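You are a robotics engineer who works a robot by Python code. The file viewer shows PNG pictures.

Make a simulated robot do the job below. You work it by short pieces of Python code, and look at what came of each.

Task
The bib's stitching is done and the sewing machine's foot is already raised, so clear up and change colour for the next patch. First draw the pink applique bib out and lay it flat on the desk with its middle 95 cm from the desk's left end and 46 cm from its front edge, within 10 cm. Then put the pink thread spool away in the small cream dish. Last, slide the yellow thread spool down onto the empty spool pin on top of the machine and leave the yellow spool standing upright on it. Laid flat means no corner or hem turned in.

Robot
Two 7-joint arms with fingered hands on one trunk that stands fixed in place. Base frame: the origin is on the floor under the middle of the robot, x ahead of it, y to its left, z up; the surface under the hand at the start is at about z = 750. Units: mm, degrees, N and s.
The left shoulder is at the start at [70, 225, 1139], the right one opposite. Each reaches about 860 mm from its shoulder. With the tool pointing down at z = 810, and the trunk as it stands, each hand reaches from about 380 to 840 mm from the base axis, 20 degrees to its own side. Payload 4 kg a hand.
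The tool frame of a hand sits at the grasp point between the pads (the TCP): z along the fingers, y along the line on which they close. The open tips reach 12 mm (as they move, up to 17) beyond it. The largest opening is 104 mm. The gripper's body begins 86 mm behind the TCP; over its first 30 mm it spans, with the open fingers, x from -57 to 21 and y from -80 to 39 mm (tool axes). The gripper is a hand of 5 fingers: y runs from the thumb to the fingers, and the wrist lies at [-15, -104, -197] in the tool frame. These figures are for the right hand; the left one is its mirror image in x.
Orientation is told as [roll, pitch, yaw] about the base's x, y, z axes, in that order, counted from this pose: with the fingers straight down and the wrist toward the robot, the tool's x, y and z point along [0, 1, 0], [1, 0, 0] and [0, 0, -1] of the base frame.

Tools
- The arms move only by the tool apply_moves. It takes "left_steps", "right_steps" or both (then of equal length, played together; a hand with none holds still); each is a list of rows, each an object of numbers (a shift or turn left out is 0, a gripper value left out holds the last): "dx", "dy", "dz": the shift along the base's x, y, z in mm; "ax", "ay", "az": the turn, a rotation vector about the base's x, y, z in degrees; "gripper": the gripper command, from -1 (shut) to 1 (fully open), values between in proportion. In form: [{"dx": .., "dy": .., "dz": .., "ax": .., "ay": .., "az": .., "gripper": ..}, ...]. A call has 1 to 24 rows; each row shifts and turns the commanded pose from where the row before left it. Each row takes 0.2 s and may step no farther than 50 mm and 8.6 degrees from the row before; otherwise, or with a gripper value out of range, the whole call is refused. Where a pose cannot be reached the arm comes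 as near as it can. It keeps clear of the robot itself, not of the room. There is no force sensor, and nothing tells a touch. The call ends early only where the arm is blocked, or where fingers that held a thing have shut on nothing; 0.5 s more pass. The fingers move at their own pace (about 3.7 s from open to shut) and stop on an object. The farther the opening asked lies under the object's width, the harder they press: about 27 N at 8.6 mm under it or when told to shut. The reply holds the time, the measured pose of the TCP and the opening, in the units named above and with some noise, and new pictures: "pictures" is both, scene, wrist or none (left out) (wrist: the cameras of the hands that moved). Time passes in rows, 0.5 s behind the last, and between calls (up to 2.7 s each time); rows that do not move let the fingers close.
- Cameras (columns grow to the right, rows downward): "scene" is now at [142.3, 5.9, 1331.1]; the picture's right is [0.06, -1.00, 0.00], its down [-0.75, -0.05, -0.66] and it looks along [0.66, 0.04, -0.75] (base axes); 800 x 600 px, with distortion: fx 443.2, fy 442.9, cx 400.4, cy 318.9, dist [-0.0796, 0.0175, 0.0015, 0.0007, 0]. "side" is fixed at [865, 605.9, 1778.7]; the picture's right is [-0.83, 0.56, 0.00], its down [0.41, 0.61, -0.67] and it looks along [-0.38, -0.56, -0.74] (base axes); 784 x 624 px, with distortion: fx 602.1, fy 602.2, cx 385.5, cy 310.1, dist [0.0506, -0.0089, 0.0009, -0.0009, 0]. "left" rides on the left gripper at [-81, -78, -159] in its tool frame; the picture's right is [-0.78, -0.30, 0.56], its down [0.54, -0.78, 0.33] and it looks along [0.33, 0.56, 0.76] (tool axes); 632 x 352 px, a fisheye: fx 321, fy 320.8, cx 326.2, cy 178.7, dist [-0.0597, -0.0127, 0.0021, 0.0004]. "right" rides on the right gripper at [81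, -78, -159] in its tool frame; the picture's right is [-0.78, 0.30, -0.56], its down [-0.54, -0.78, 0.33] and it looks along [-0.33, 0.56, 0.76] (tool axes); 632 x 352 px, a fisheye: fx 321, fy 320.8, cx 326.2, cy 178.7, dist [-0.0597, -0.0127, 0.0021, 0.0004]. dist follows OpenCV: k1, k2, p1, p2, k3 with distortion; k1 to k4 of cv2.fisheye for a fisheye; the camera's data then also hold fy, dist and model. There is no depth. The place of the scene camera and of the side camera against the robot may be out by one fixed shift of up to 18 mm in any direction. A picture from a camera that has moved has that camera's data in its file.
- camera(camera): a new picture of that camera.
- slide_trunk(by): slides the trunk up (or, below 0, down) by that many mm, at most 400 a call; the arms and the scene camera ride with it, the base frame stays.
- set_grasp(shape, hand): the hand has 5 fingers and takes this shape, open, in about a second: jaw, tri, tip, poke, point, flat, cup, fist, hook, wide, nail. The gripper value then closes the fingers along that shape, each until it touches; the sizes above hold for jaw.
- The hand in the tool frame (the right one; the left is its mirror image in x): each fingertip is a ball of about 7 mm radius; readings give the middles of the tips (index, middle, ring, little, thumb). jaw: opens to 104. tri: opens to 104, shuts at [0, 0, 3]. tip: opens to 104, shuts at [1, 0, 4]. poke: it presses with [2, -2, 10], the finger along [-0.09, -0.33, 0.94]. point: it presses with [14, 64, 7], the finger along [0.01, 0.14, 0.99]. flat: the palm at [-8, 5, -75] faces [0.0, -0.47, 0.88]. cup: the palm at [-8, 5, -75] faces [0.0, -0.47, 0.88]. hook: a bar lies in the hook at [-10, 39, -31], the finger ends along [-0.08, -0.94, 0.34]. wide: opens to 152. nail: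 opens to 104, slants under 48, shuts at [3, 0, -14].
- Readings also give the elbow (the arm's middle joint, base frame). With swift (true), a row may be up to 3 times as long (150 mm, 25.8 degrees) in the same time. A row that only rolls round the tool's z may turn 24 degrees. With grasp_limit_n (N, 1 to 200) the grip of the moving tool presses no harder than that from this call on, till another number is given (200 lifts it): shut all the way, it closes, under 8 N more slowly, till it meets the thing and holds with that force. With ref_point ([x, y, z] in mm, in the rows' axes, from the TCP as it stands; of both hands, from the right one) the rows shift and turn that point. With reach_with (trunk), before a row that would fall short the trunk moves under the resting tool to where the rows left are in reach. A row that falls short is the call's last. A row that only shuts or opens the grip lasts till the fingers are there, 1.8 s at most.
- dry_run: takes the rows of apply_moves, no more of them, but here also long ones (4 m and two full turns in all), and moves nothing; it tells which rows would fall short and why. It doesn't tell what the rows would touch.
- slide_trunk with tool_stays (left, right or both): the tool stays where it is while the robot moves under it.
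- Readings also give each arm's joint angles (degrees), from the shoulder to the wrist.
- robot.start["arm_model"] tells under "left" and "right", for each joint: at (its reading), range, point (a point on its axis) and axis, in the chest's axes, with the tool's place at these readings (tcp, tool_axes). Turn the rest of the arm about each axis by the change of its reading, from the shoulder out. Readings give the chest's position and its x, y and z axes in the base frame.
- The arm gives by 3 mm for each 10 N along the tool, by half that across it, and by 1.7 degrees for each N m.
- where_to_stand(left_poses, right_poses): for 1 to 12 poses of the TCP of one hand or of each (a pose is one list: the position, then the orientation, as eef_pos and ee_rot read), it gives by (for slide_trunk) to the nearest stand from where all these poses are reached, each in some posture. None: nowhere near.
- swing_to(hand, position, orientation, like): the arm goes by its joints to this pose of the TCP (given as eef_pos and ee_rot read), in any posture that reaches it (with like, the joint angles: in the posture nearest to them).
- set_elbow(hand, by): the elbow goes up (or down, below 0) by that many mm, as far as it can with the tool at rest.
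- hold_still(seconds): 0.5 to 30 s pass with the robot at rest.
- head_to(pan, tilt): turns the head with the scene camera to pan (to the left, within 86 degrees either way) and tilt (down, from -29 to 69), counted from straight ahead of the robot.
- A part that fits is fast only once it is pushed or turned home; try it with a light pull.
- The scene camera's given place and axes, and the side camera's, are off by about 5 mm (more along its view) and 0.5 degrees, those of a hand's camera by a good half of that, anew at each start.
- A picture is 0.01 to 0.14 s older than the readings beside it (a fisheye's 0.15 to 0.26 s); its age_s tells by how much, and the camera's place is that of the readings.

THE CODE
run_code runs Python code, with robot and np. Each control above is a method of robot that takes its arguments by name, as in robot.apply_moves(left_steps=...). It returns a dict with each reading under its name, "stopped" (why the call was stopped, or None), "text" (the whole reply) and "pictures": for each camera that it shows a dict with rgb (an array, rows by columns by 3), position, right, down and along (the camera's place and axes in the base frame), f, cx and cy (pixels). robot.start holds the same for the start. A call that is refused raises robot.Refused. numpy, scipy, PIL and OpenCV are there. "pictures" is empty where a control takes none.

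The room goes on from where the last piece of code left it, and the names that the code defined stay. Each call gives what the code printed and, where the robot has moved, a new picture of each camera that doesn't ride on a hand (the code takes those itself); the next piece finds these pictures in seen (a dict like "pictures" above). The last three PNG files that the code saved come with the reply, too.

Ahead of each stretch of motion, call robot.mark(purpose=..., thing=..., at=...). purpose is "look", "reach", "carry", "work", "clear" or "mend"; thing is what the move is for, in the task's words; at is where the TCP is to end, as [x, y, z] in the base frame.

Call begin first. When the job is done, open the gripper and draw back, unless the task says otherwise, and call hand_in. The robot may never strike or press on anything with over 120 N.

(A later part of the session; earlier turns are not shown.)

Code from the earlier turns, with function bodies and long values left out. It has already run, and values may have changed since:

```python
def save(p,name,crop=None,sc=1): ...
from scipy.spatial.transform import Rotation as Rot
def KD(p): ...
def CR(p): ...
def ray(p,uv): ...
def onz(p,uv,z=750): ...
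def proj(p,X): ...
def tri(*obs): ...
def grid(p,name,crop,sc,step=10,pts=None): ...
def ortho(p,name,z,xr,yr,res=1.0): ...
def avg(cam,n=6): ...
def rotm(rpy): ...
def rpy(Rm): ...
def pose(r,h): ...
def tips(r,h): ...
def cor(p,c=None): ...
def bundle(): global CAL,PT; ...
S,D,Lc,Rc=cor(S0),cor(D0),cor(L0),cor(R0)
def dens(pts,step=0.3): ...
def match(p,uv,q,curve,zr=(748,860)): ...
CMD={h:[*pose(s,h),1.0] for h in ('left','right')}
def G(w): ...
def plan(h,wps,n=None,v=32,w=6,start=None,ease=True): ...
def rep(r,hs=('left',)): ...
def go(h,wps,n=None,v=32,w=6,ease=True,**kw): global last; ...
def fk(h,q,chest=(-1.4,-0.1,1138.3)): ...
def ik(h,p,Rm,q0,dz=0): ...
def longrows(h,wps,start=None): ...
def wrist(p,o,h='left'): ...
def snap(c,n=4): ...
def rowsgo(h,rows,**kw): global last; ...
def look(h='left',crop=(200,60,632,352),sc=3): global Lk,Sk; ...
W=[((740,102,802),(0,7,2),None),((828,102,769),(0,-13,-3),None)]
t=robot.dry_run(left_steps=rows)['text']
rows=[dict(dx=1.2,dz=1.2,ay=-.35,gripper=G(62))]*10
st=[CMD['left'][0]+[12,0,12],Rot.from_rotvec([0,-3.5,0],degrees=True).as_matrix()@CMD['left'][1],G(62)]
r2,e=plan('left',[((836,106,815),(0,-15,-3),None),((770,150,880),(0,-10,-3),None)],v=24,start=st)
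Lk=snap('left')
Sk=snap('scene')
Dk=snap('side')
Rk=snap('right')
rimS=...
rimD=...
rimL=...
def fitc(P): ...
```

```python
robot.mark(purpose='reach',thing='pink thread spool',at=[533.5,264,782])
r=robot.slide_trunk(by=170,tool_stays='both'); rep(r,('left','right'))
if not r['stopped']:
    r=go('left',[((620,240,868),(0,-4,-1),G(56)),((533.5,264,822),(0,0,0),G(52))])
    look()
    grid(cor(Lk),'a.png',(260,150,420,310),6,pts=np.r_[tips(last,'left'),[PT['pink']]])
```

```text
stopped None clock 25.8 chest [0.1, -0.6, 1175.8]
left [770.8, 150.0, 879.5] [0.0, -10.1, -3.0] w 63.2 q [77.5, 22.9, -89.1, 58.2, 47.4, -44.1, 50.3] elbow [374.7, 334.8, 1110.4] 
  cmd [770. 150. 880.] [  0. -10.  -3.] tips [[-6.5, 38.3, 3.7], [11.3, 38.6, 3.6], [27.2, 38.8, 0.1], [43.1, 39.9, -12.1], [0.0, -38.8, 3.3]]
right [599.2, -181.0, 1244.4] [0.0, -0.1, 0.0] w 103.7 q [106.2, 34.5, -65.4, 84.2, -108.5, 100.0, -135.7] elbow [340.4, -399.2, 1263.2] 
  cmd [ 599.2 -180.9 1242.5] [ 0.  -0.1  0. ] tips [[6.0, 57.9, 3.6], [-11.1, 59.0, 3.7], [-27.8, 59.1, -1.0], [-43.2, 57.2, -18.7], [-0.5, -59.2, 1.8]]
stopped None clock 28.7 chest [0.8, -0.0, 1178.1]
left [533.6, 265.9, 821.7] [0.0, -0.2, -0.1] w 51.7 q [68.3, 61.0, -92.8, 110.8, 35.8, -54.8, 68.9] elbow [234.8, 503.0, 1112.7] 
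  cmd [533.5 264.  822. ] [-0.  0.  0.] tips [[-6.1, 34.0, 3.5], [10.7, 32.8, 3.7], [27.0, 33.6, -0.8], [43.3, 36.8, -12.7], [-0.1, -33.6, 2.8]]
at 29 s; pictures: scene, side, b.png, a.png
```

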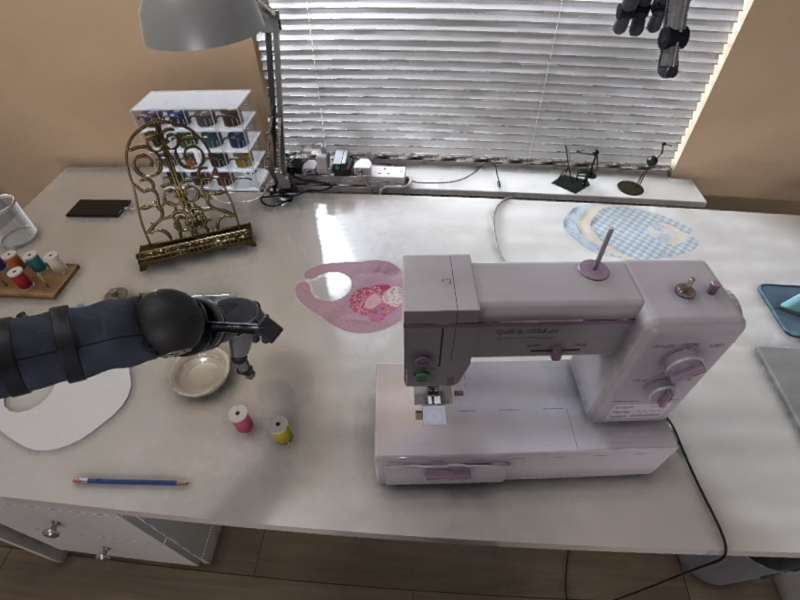

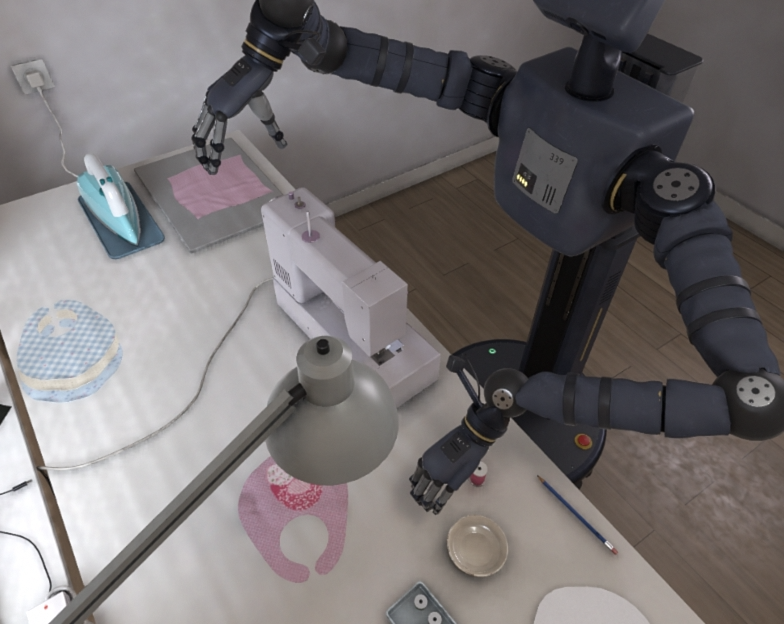

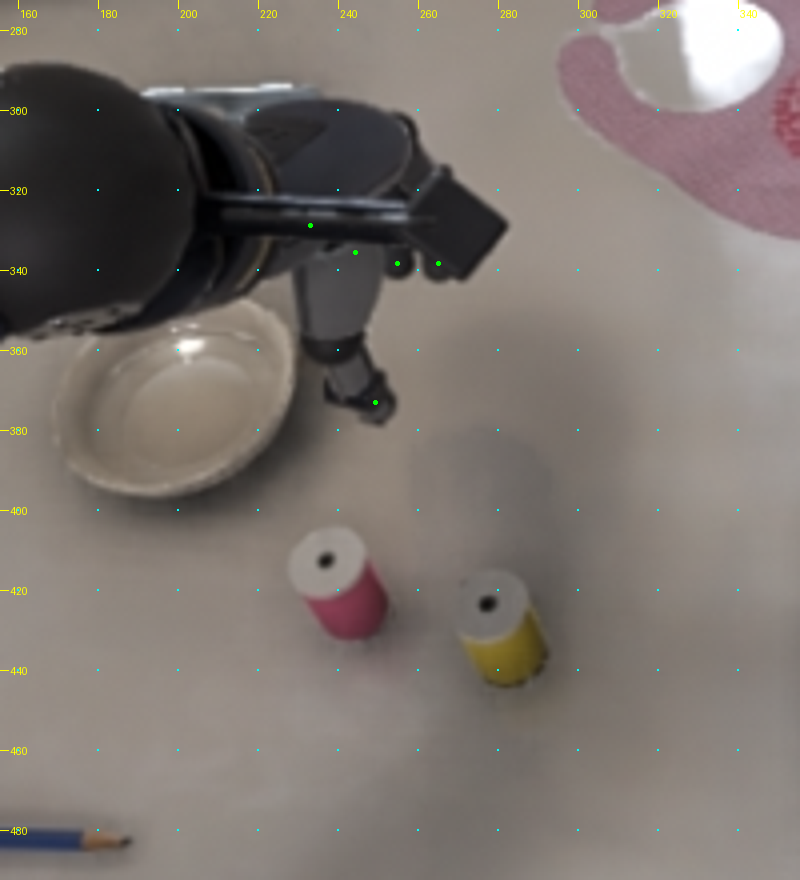

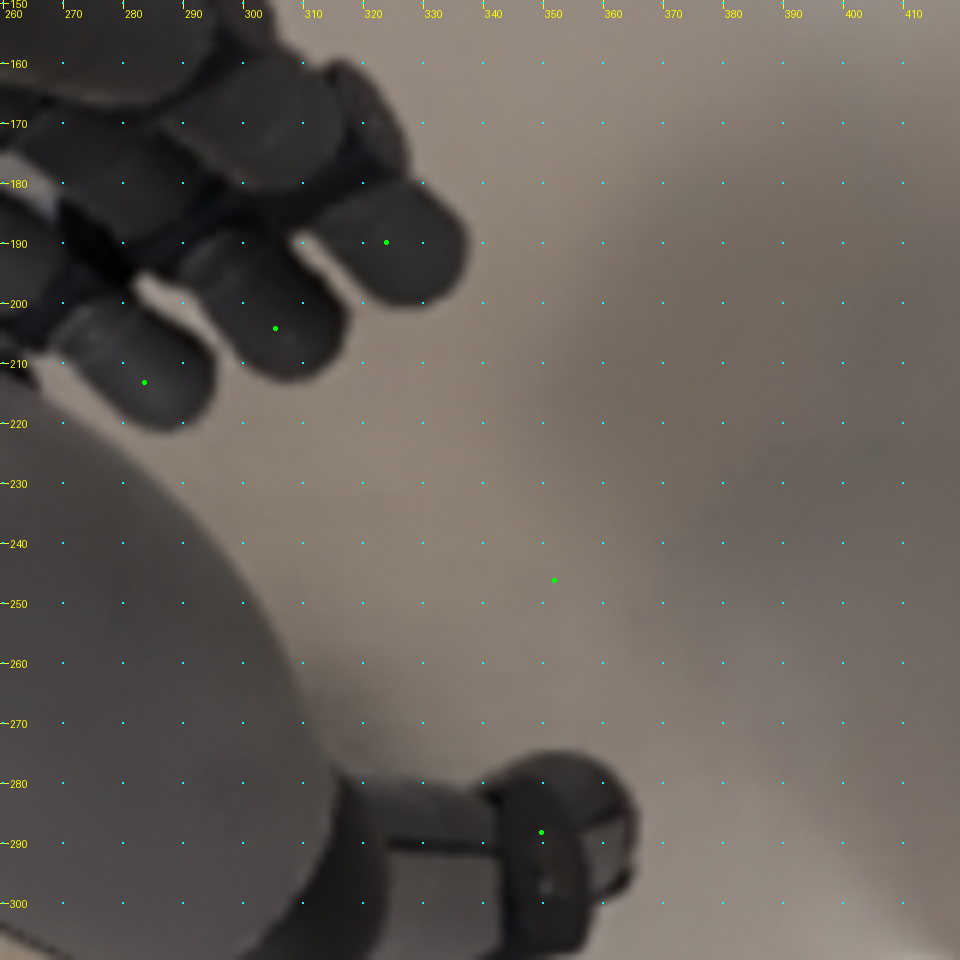

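```python
def dark(p,uv,r=4):
    g=np.asarray(p['rgb'],float).mean(2); u,v=uv
    for it in range(4):
        ui,vi=int(round(u)),int(round(v)); w=g[vi-r:vi+r+1,ui-r:ui+r+1]
        yy,xx=np.mgrid[vi-r:vi+r+1,ui-r:ui+r+1]; m=(xx-u)**2+(yy-v)**2<=r*r+1
        bg=np.percentile(w[m],80); a=np.clip(bg-w-0.15*(bg-w[m].min()),0,None)*m
        u,v=(a*xx).sum()/a.sum(),(a*yy).sum()/a.sum()
    return np.array([u,v])
Sk=snap('scene');Dk=snap('side');Rk=snap('right');Lk=snap('left')
a=dark(Sk,(237,412.5)); b=dark(Sk,(277.3,423.5))
print(a,onz(cor(Sk),a,793),b,onz(cor(Sk),b,793))
grid(cor(Dk),'a.png',(420,420,540,590),5,pts=[onz(cor(Sk),a,793),[530,372.5,754]])
grid(cor(Rk),'b.png',(0,0,320,352),3,step=20,pts=[onz(cor(Sk),a,793),PT['pinb'],PT['pint']])
save(Sk,'c.png')
```

```text
[237.06 412.68] [446.55 276.03 793.  ] [277.46 423.52] [433.75 211.7  793.  ]
at 29 s; pictures: a.png, b.png, c.png
```

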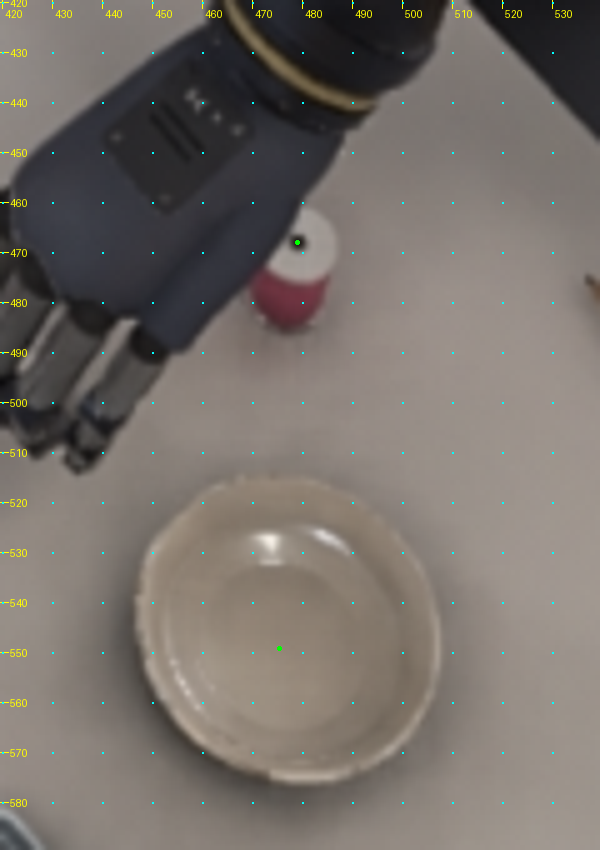

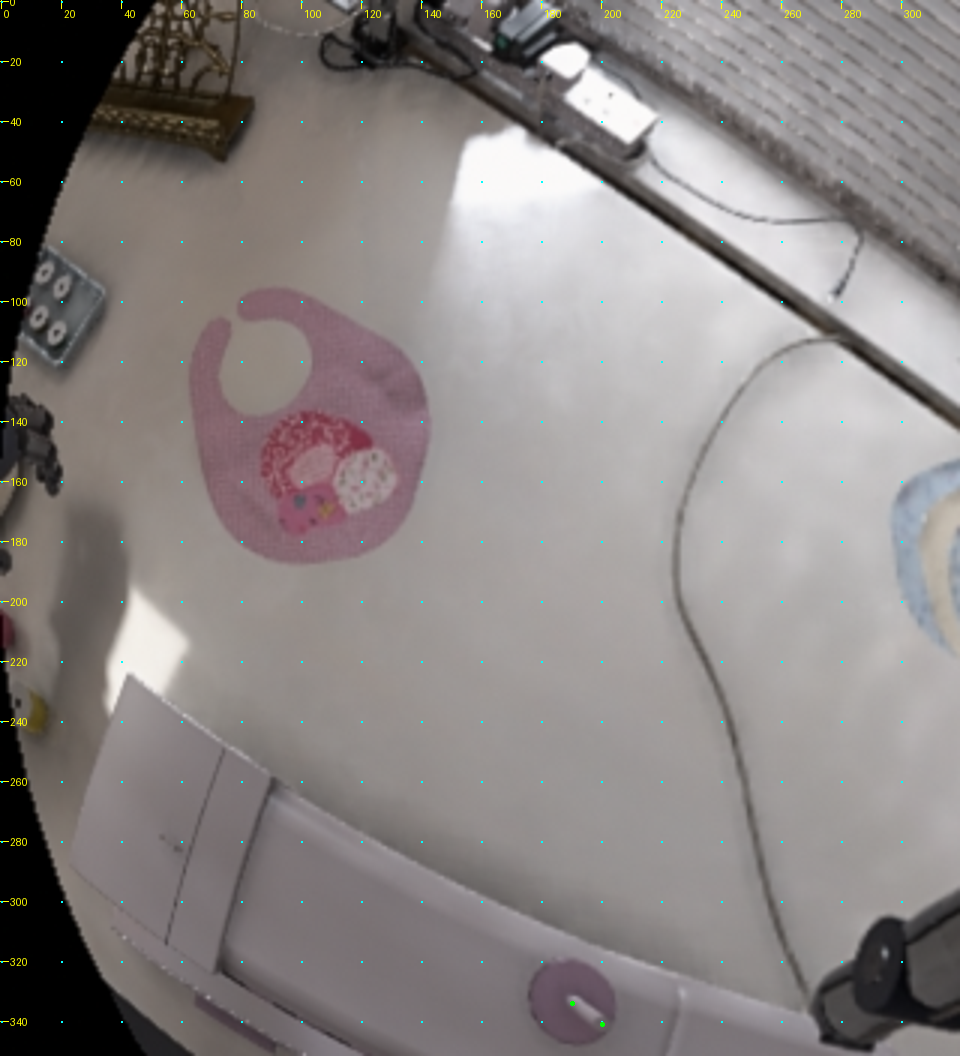

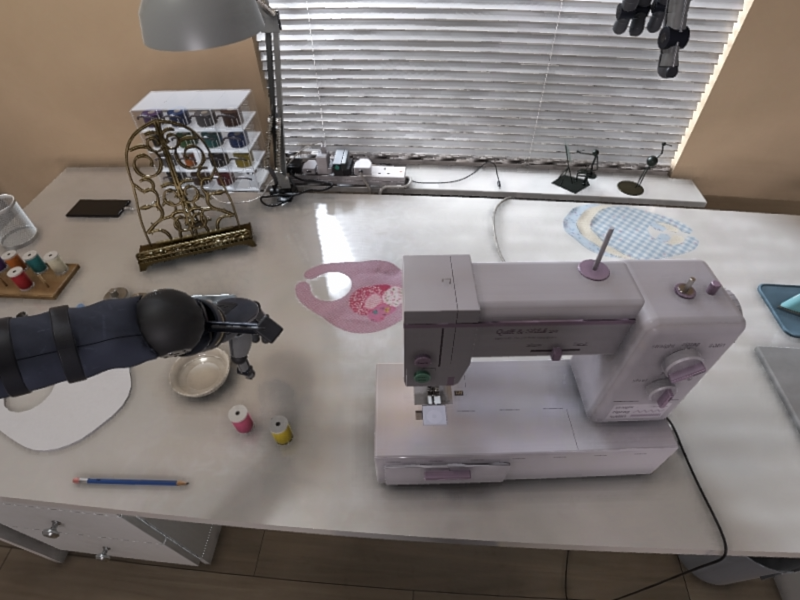

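```python
robot.mark(purpose='reach',thing='pink thread spool',at=[446.4,273.5,782])
r=go('left',[((485,270,832),None,None),((446.4,273.5,822),(0,0,0),None)],v=20)
look()
a=dark(Sk,(237,412.5)); print(a,onz(cor(Sk),a,793))
grid(cor(Lk),'a.png',(260,150,480,352),5,pts=np.r_[tips(last,'left'),[[446.4,276,793],PT['yel']]])
```

```text
stopped None clock 30.6 chest [1.0, -0.1, 1178.1]
left [446.5, 274.8, 822.3] [0.0, -0.2, -0.1] w 51.7 q [62.2, 72.0, -93.0, 127.4, 26.4, -57.8, 76.0] elbow [178.0, 534.2, 1118.8] 
  cmd [446.4 273.5 822. ] [0. 0. 0.] tips [[-6.1, 34.0, 3.5], [10.7, 32.8, 3.7], [27.0, 33.6, -0.8], [43.3, 36.8, -12.7], [-0.1, -33.6, 2.8]]
[238.95 409.46] [452.03 274.71 793.  ]
at 31 s; pictures: scene, side, b.png, a.png
```

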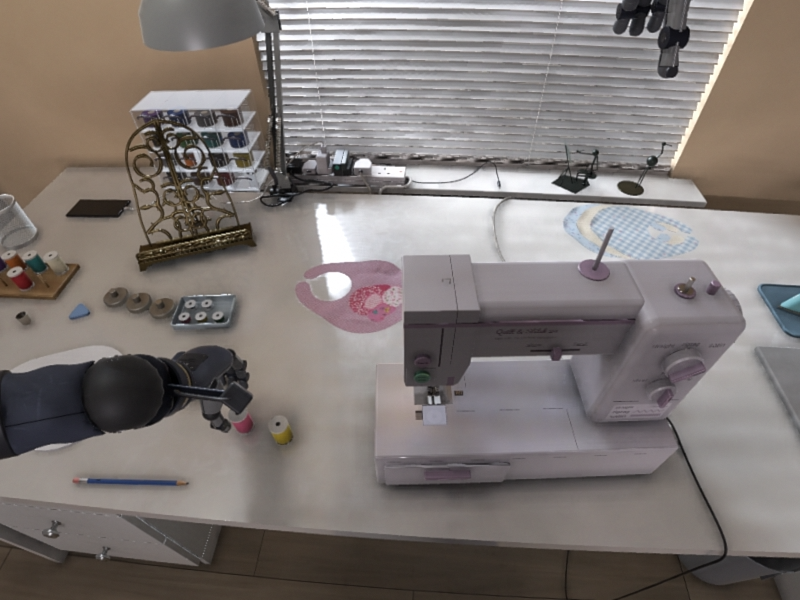

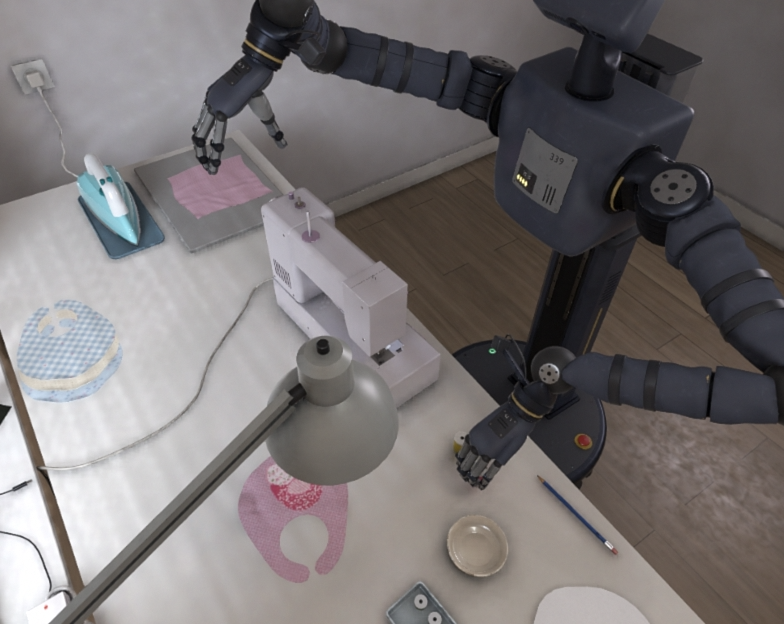

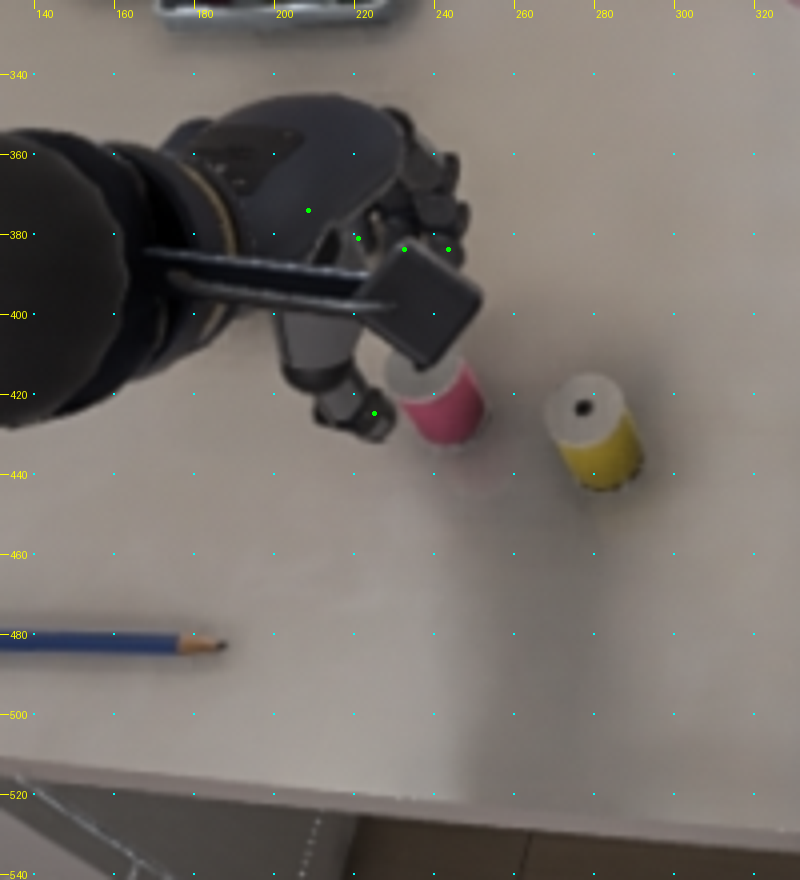

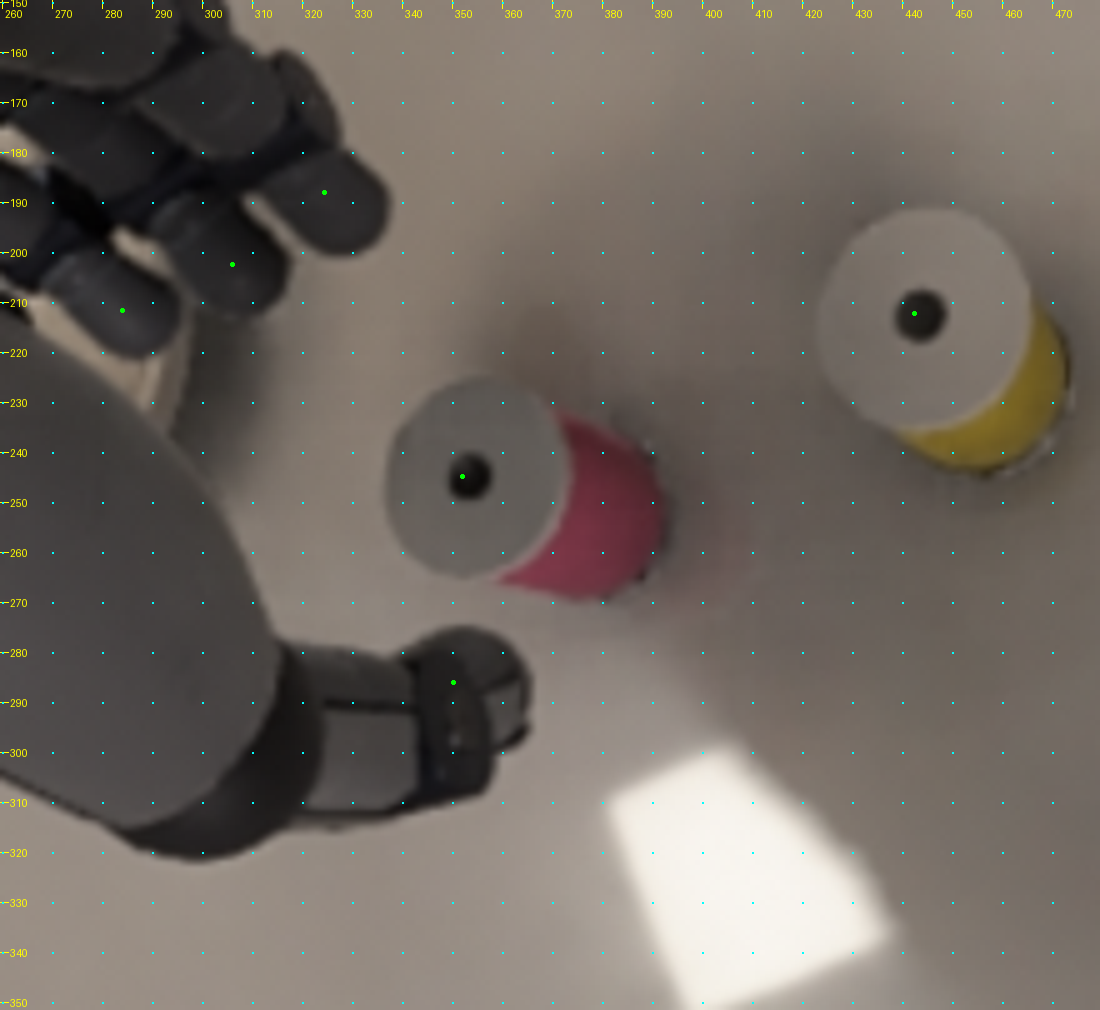

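```python
L3=Lk; r3=last
print(onz(cor(L3),dark(L3,(353,245),8),793),onz(cor(L3),dark(L3,(443.5,212.5),8),793))
print('dia',np.linalg.norm(onz(cor(L3),(422.5,213),793)-onz(cor(L3),(465.5,213),793)),'hole',np.linalg.norm(onz(cor(L3),(438.4,212.5),793)-onz(cor(L3),(448.8,212.5),793)))
rows,e=plan('left',[((446.2,273,782),None,G(46))],n=5)
r=rowsgo('left',rows+[dict(gripper=-1),dict(gripper=-1)],grasp_limit_n=8)
look(crop=(260,150,480,352),sc=5)
```

```text
[445.59 274.95 793.  ] [432.73 210.94 793.  ]
dia 28.445375334611782 hole 6.8727958488349365
stopped None clock 33.9 chest [0.8, 0.3, 1179.9]
left [443.9, 273.2, 782.9] [0.1, -0.1, -0.1] w 17.1 q [58.9, 69.1, -96.3, 123.0, 19.7, -54.8, 80.5] elbow [185.4, 527.1, 1107.8] 
  cmd [446.2 273.  782. ] [0. 0. 0.] tips [[-6.1, 14.1, 5.2], [10.9, 16.0, 3.7], [27.0, 9.2, 1.1], [41.9, 11.6, -12.1], [-0.2, -20.8, 3.2]]
at 34 s; pictures: scene, side, a.png, b.png
```

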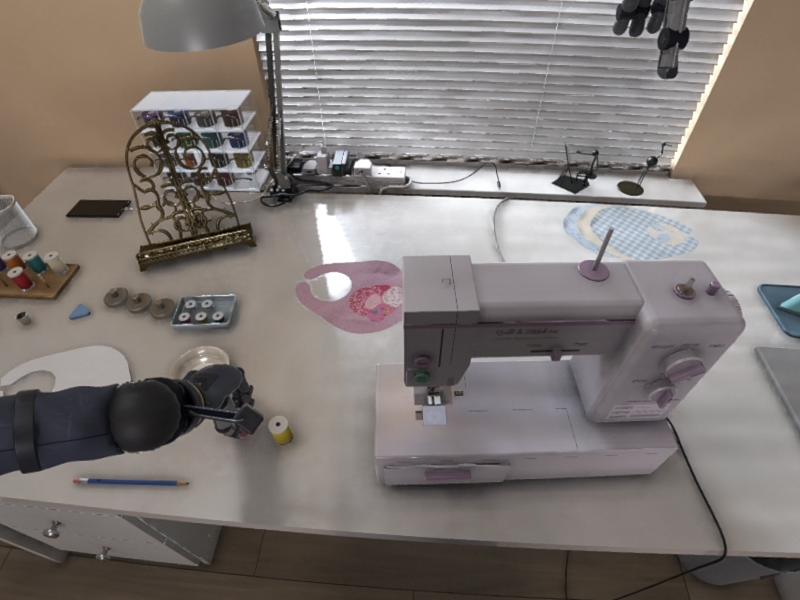

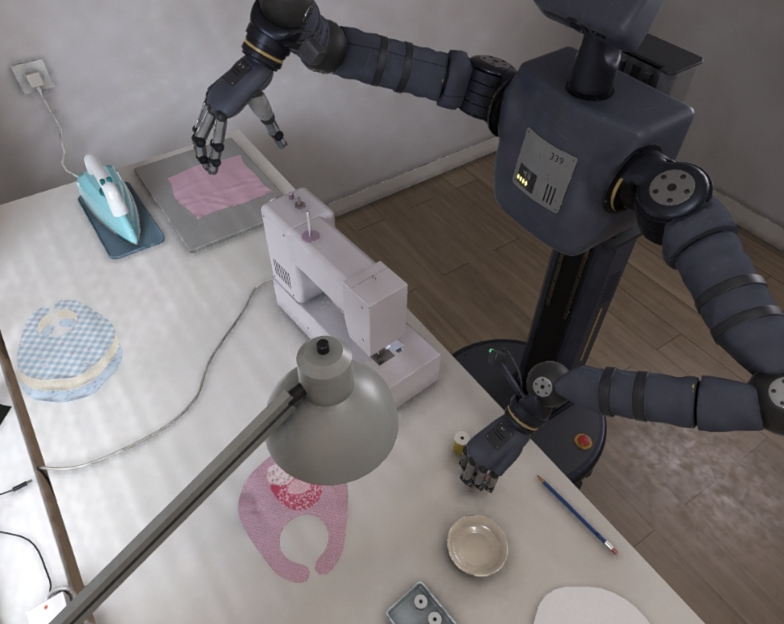

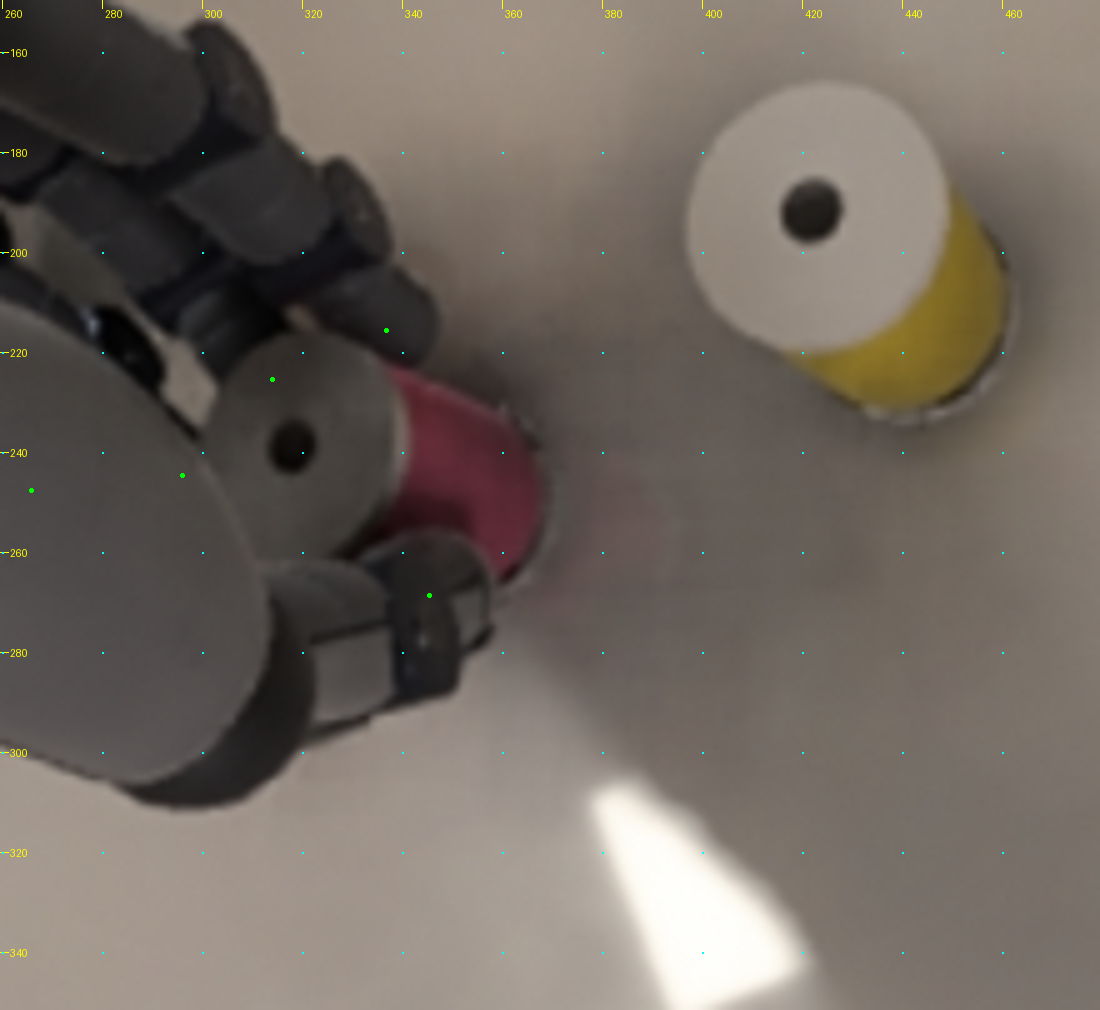

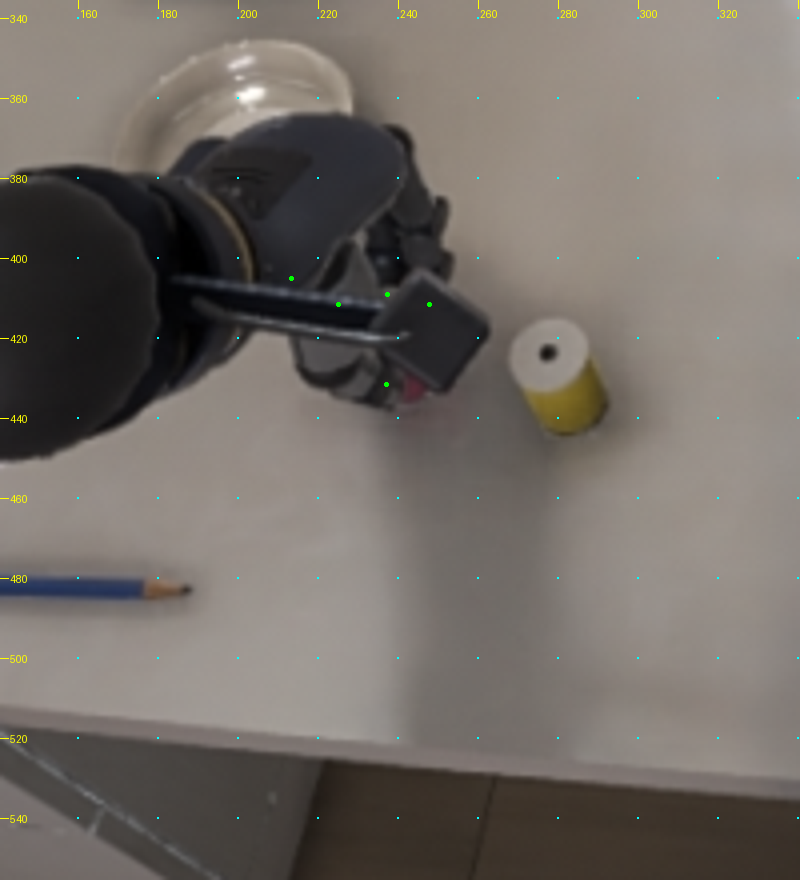

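```python
L4=Lk; r4=last
top=onz(cor(L4),dark(L4,(318,238.6),8),793); print(top,onz(cor(L4),dark(L4,(421.8,191.5),10),793))
def circ(c,r,ax=(0,0,1),n=36):
    ax=np.array(ax,float); ax/=np.linalg.norm(ax); u=np.cross(ax,[0,1,0]); u/=np.linalg.norm(u); v=np.cross(ax,u); t=np.linspace(0,2*np.pi,n,endpoint=False)
    return np.array(c)+r*(np.outer(np.cos(t),u)+np.outer(np.sin(t),v))
yt=onz(cor(L4),dark(L4,(421.8,191.5),10),793)
grid(cor(L4),'c.png',(280,150,480,300),6,pts=np.r_[circ(top,14.2),circ(top-[0,0,43],14.2),circ(yt,14.2),circ(yt-[0,0,43],14.2)])
p,Rm=pose(last,'left'); offp=Rm.T@(top-p); print('in tool',offp)
goal=np.array([530,372.5,754+43])-rotm((0,0,0))@offp; print(goal)
robot.mark(purpose='carry',thing='pink thread spool',at=goal.round(1).tolist())
r=go('left',[((452,280,818),None,None),((495,332,832),None,None),((goal[0]-2,goal[1]-2,818),None,None),((goal[0],goal[1],796),None,None)],v=20)
look(crop=(240,150,480,352),sc=5)
```

```text
[442.87 276.7  793.  ] [433.92 210.92 793.  ]
in tool [  3.51  -1.01 -10.1 ]
[531.01 368.99 786.9 ]
stopped None clock 37.0 chest [-0.1, -0.5, 1179.5]
left [531.9, 369.1, 798.7] [0.0, -0.1, -0.1] w 17.1 q [67.4, 70.8, -95.7, 102.7, 42.1, -38.8, 56.7] elbow [187.6, 529.4, 1127.9] 
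  cmd [531.01 368.99 796.  ] [0. 0. 0.] tips [[-6.1, 14.1, 5.2], [10.9, 16.0, 3.7], [27.0, 9.2, 1.1], [41.9, 11.6, -12.1], [-0.2, -20.8, 3.2]]
at 37 s; pictures: scene, side, c.png, a.png, b.png
```

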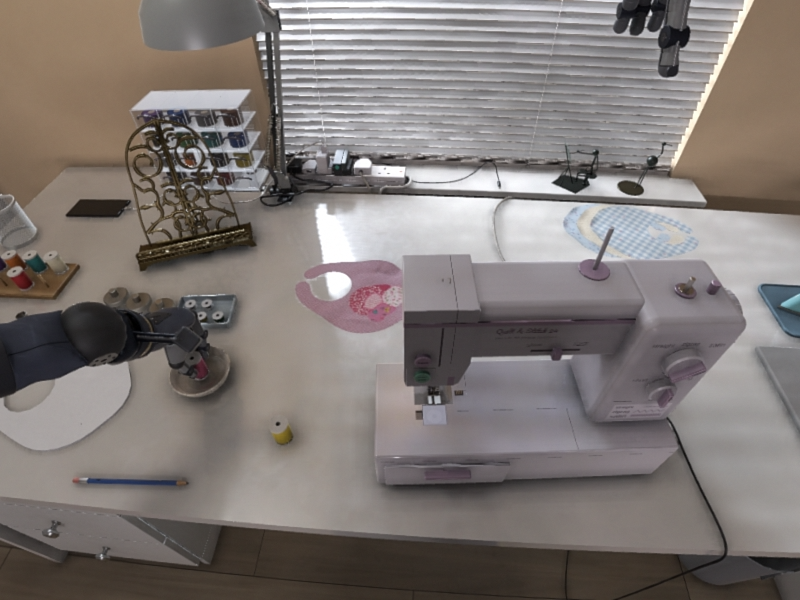

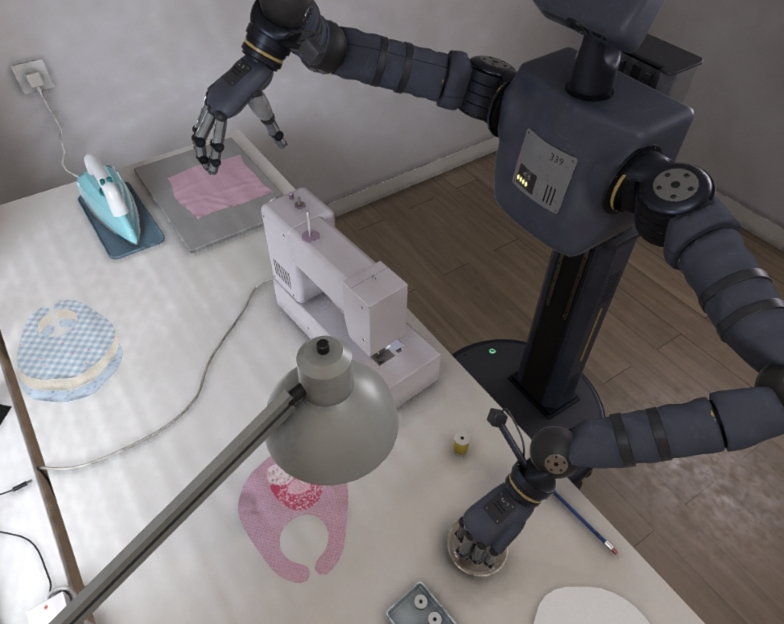

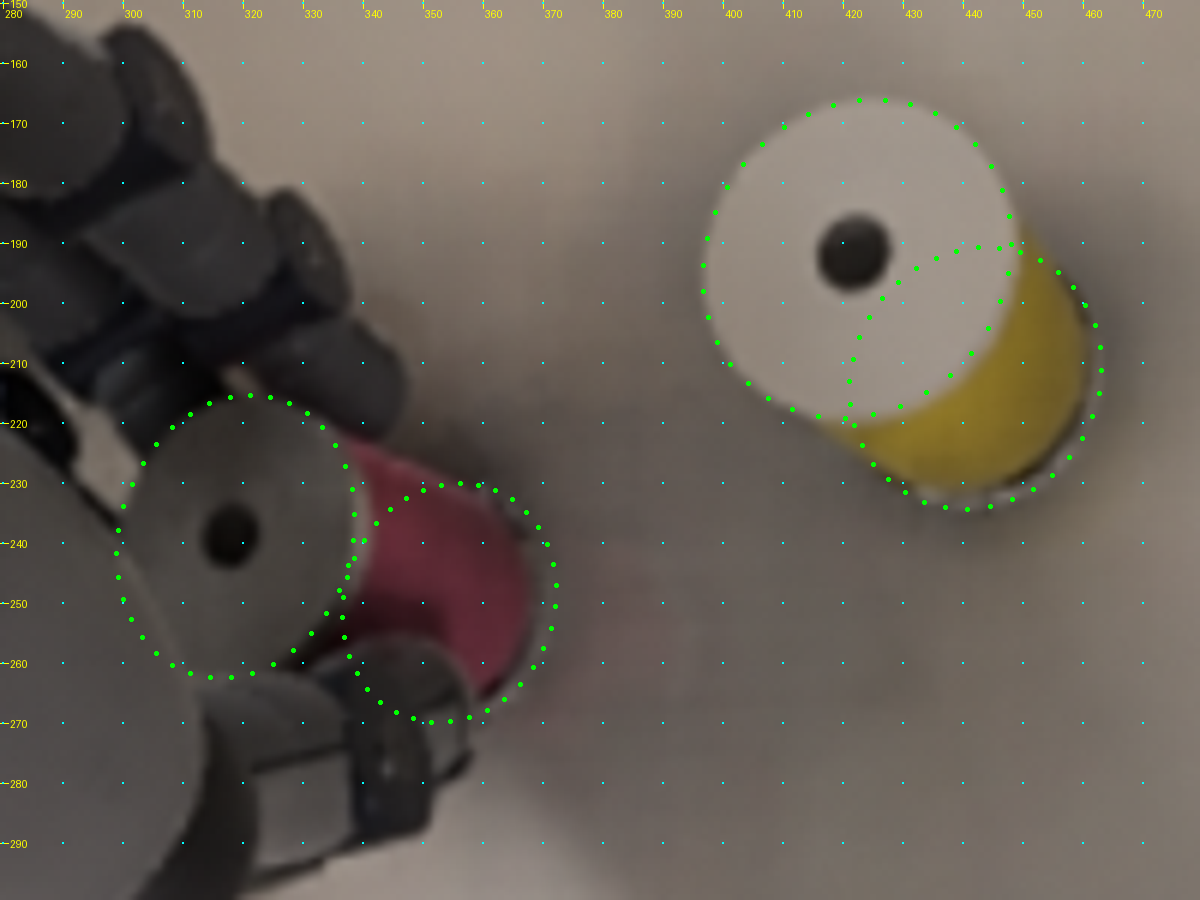

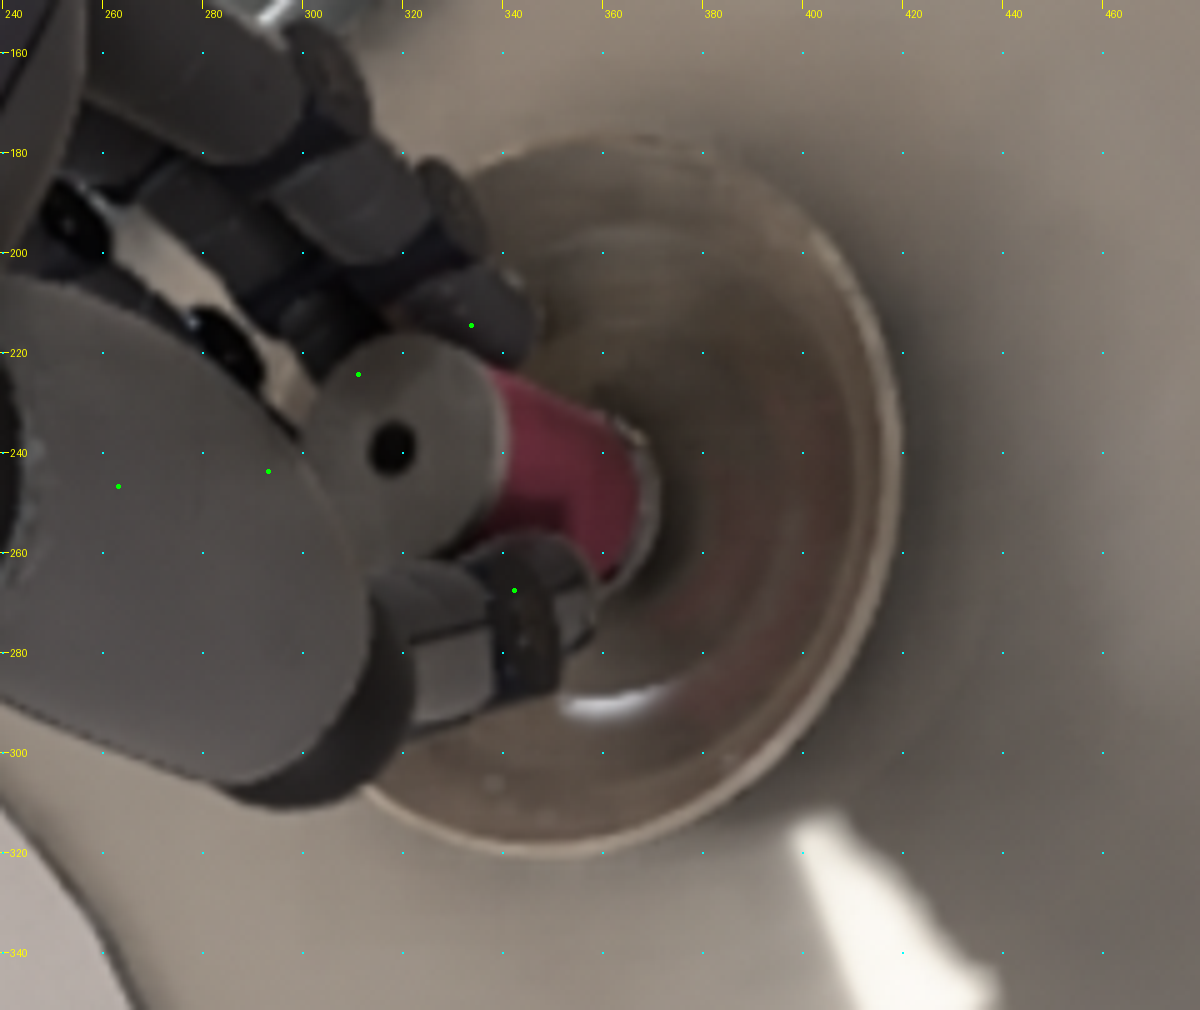

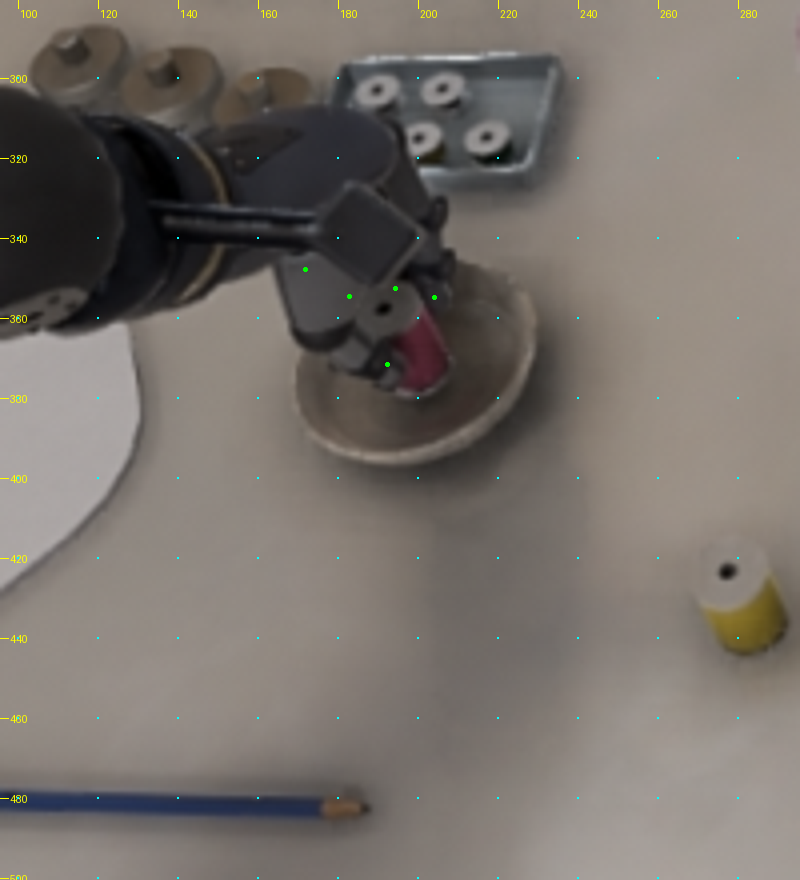

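```python
r=rowsgo('left',[dict(dz=-4),dict(dz=-4),dict(dz=-2.5),dict(dz=-1)])
Lk=snap('left',2); print(dark(L4,(318,238.6),8),dark(Lk,(318,238.6),8))
robot.mark(purpose='clear',thing='pink thread spool',at=[531,369,835])
r=rowsgo('left',[dict(gripper=G(50)),dict(dz=8),dict(dz=18),dict(dz=18,dx=-2,dy=-3),dict(dz=8,dx=-6,dy=-9)])
look(crop=(240,150,560,352),sc=4)
b=dark(Sk,(277.3,423.5)); print(b,onz(cor(Sk),b,793))
```

```text
stopped None clock 38.3 chest [-0.4, 0.2, 1178.6]
left [530.6, 369.6, 788.6] [0.1, -0.2, 0.0] w 17.5 q [66.1, 70.2, -95.6, 101.7, 40.6, -37.9, 57.9] elbow [189.9, 528.2, 1128.6] 
  cmd [531.01 368.99 784.5 ] [0. 0. 0.] tips [[-7.6, 13.2, 4.9], [10.9, 16.0, 3.7], [27.0, 9.2, 1.1], [41.9, 11.6, -12.1], [-0.2, -20.8, 3.2]]
[317.96 238.76] [316.61 239.1 ]
stopped None clock 40.8 chest [0.6, -1.0, 1179.7]
left [521.8, 356.8, 837.6] [0.1, -0.1, -0.1] w 50.2 q [70.1, 73.6, -93.0, 109.3, 45.3, -45.1, 55.3] elbow [177.2, 537.4, 1136.6] 
  cmd [523.01 356.99 836.5 ] [0. 0. 0.] tips [[-6.6, 31.8, 4.0], [10.9, 31.9, 4.4], [27.2, 31.8, 1.5], [43.5, 34.6, -11.8], [0.3, -33.0, 2.5]]
[277.35 423.5 ] [433.58 211.75 793.  ]
at 41 s; pictures: scene, side, a.png, b.png
```

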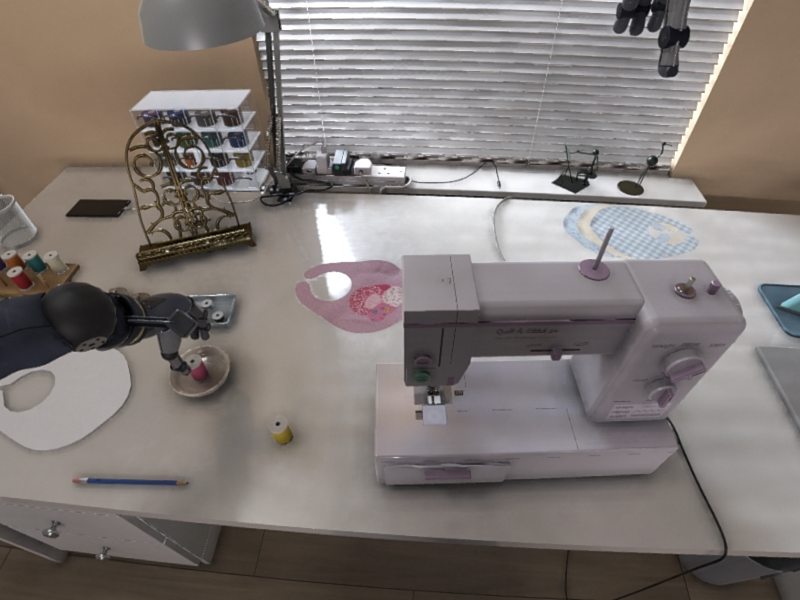

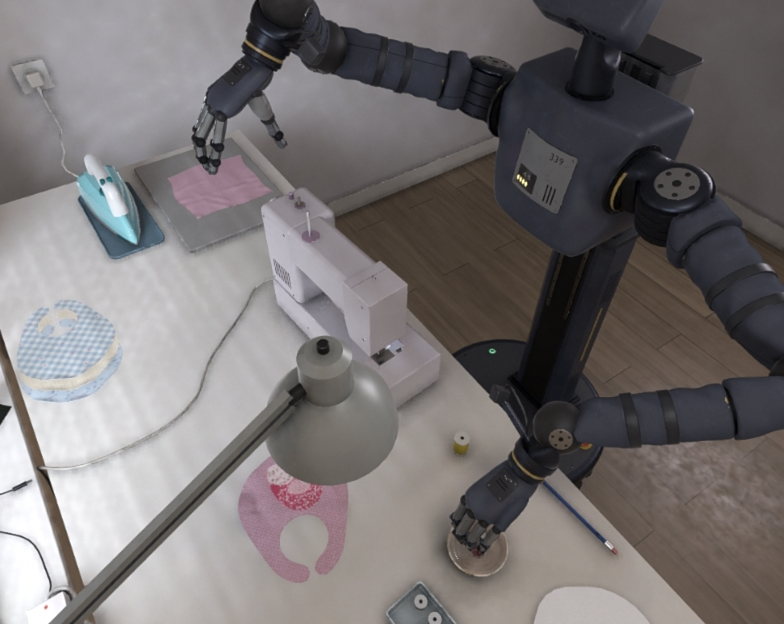

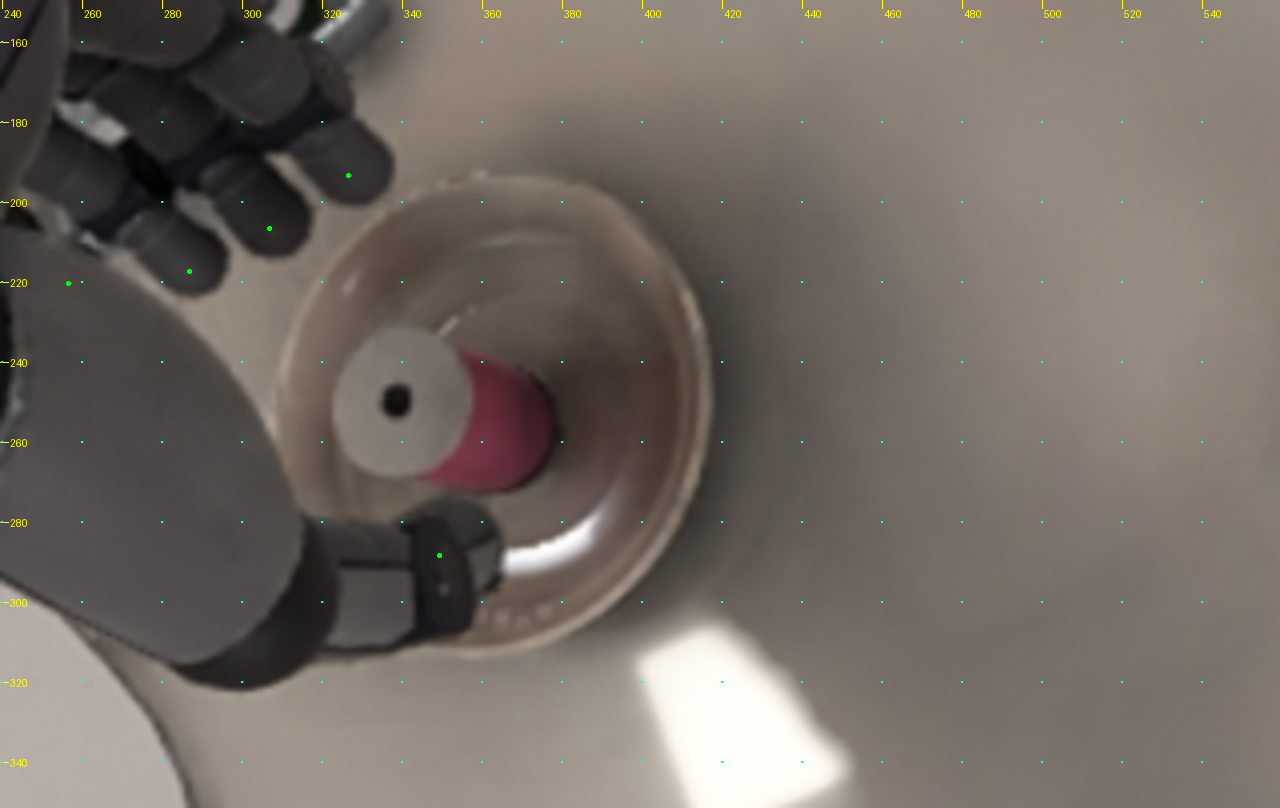

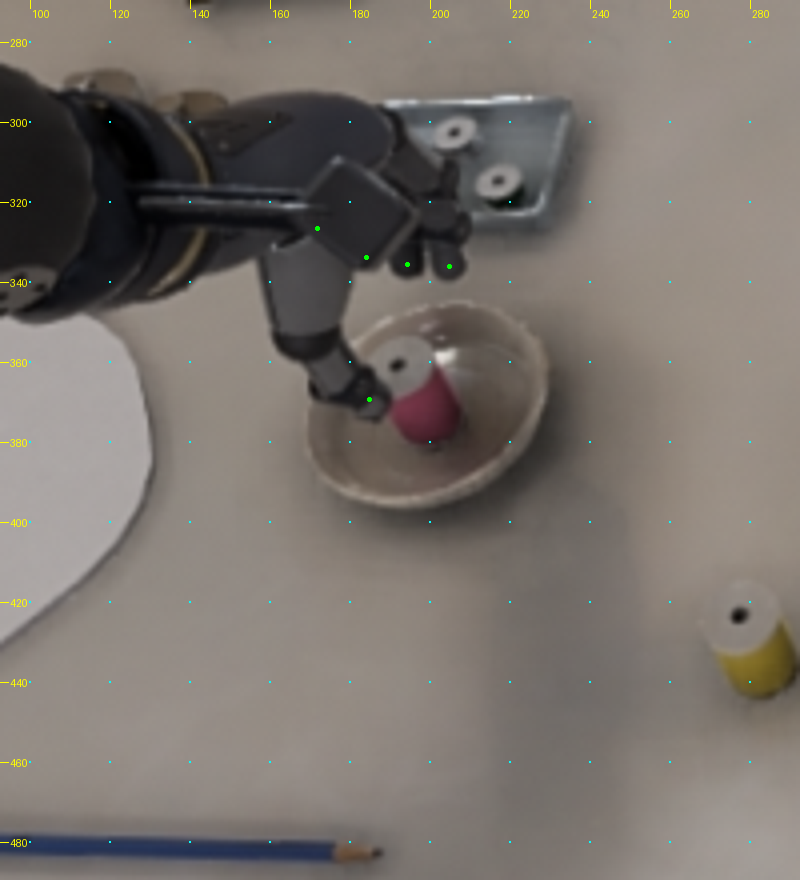

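```python
ori=(0,0,-20)
yg=np.array([433.3,211.2,793])-rotm(ori)@np.array([3,-1,-10.5]); print(yg)
robot.mark(purpose='reach',thing='yellow thread spool',at=yg.round(1).tolist())
r=go('left',[((465,265,838),(0,0,-13),None),((yg[0],yg[1],818),ori,G(50))],v=28)
look(crop=(260,150,480,352),sc=5)
L5=Lk
u=dark(L5,proj(cor(L5),PT['yel']),8); print(u,onz(cor(L5),u,793))
```

```text
[433.21 208.04 782.5 ]
stopped None clock 42.8 chest [0.7, -1.1, 1179.5]
left [431.6, 209.1, 818.9] [0.2, -0.2, -19.9] w 50.2 q [64.2, 66.9, -96.0, 128.5, 28.7, -51.5, 62.4] elbow [203.2, 522.9, 1111.9] 
  cmd [433.21 208.04 818.  ] [  0.   0. -20.] tips [[-6.6, 31.8, 4.0], [10.9, 31.9, 4.4], [27.2, 31.8, 1.5], [43.5, 34.6, -11.8], [0.3, -33.0, 2.5]]
[356.12 244.6 ] [430.24 207.39 793.  ]
at 43 s; pictures: scene, side, a.png, b.png
```

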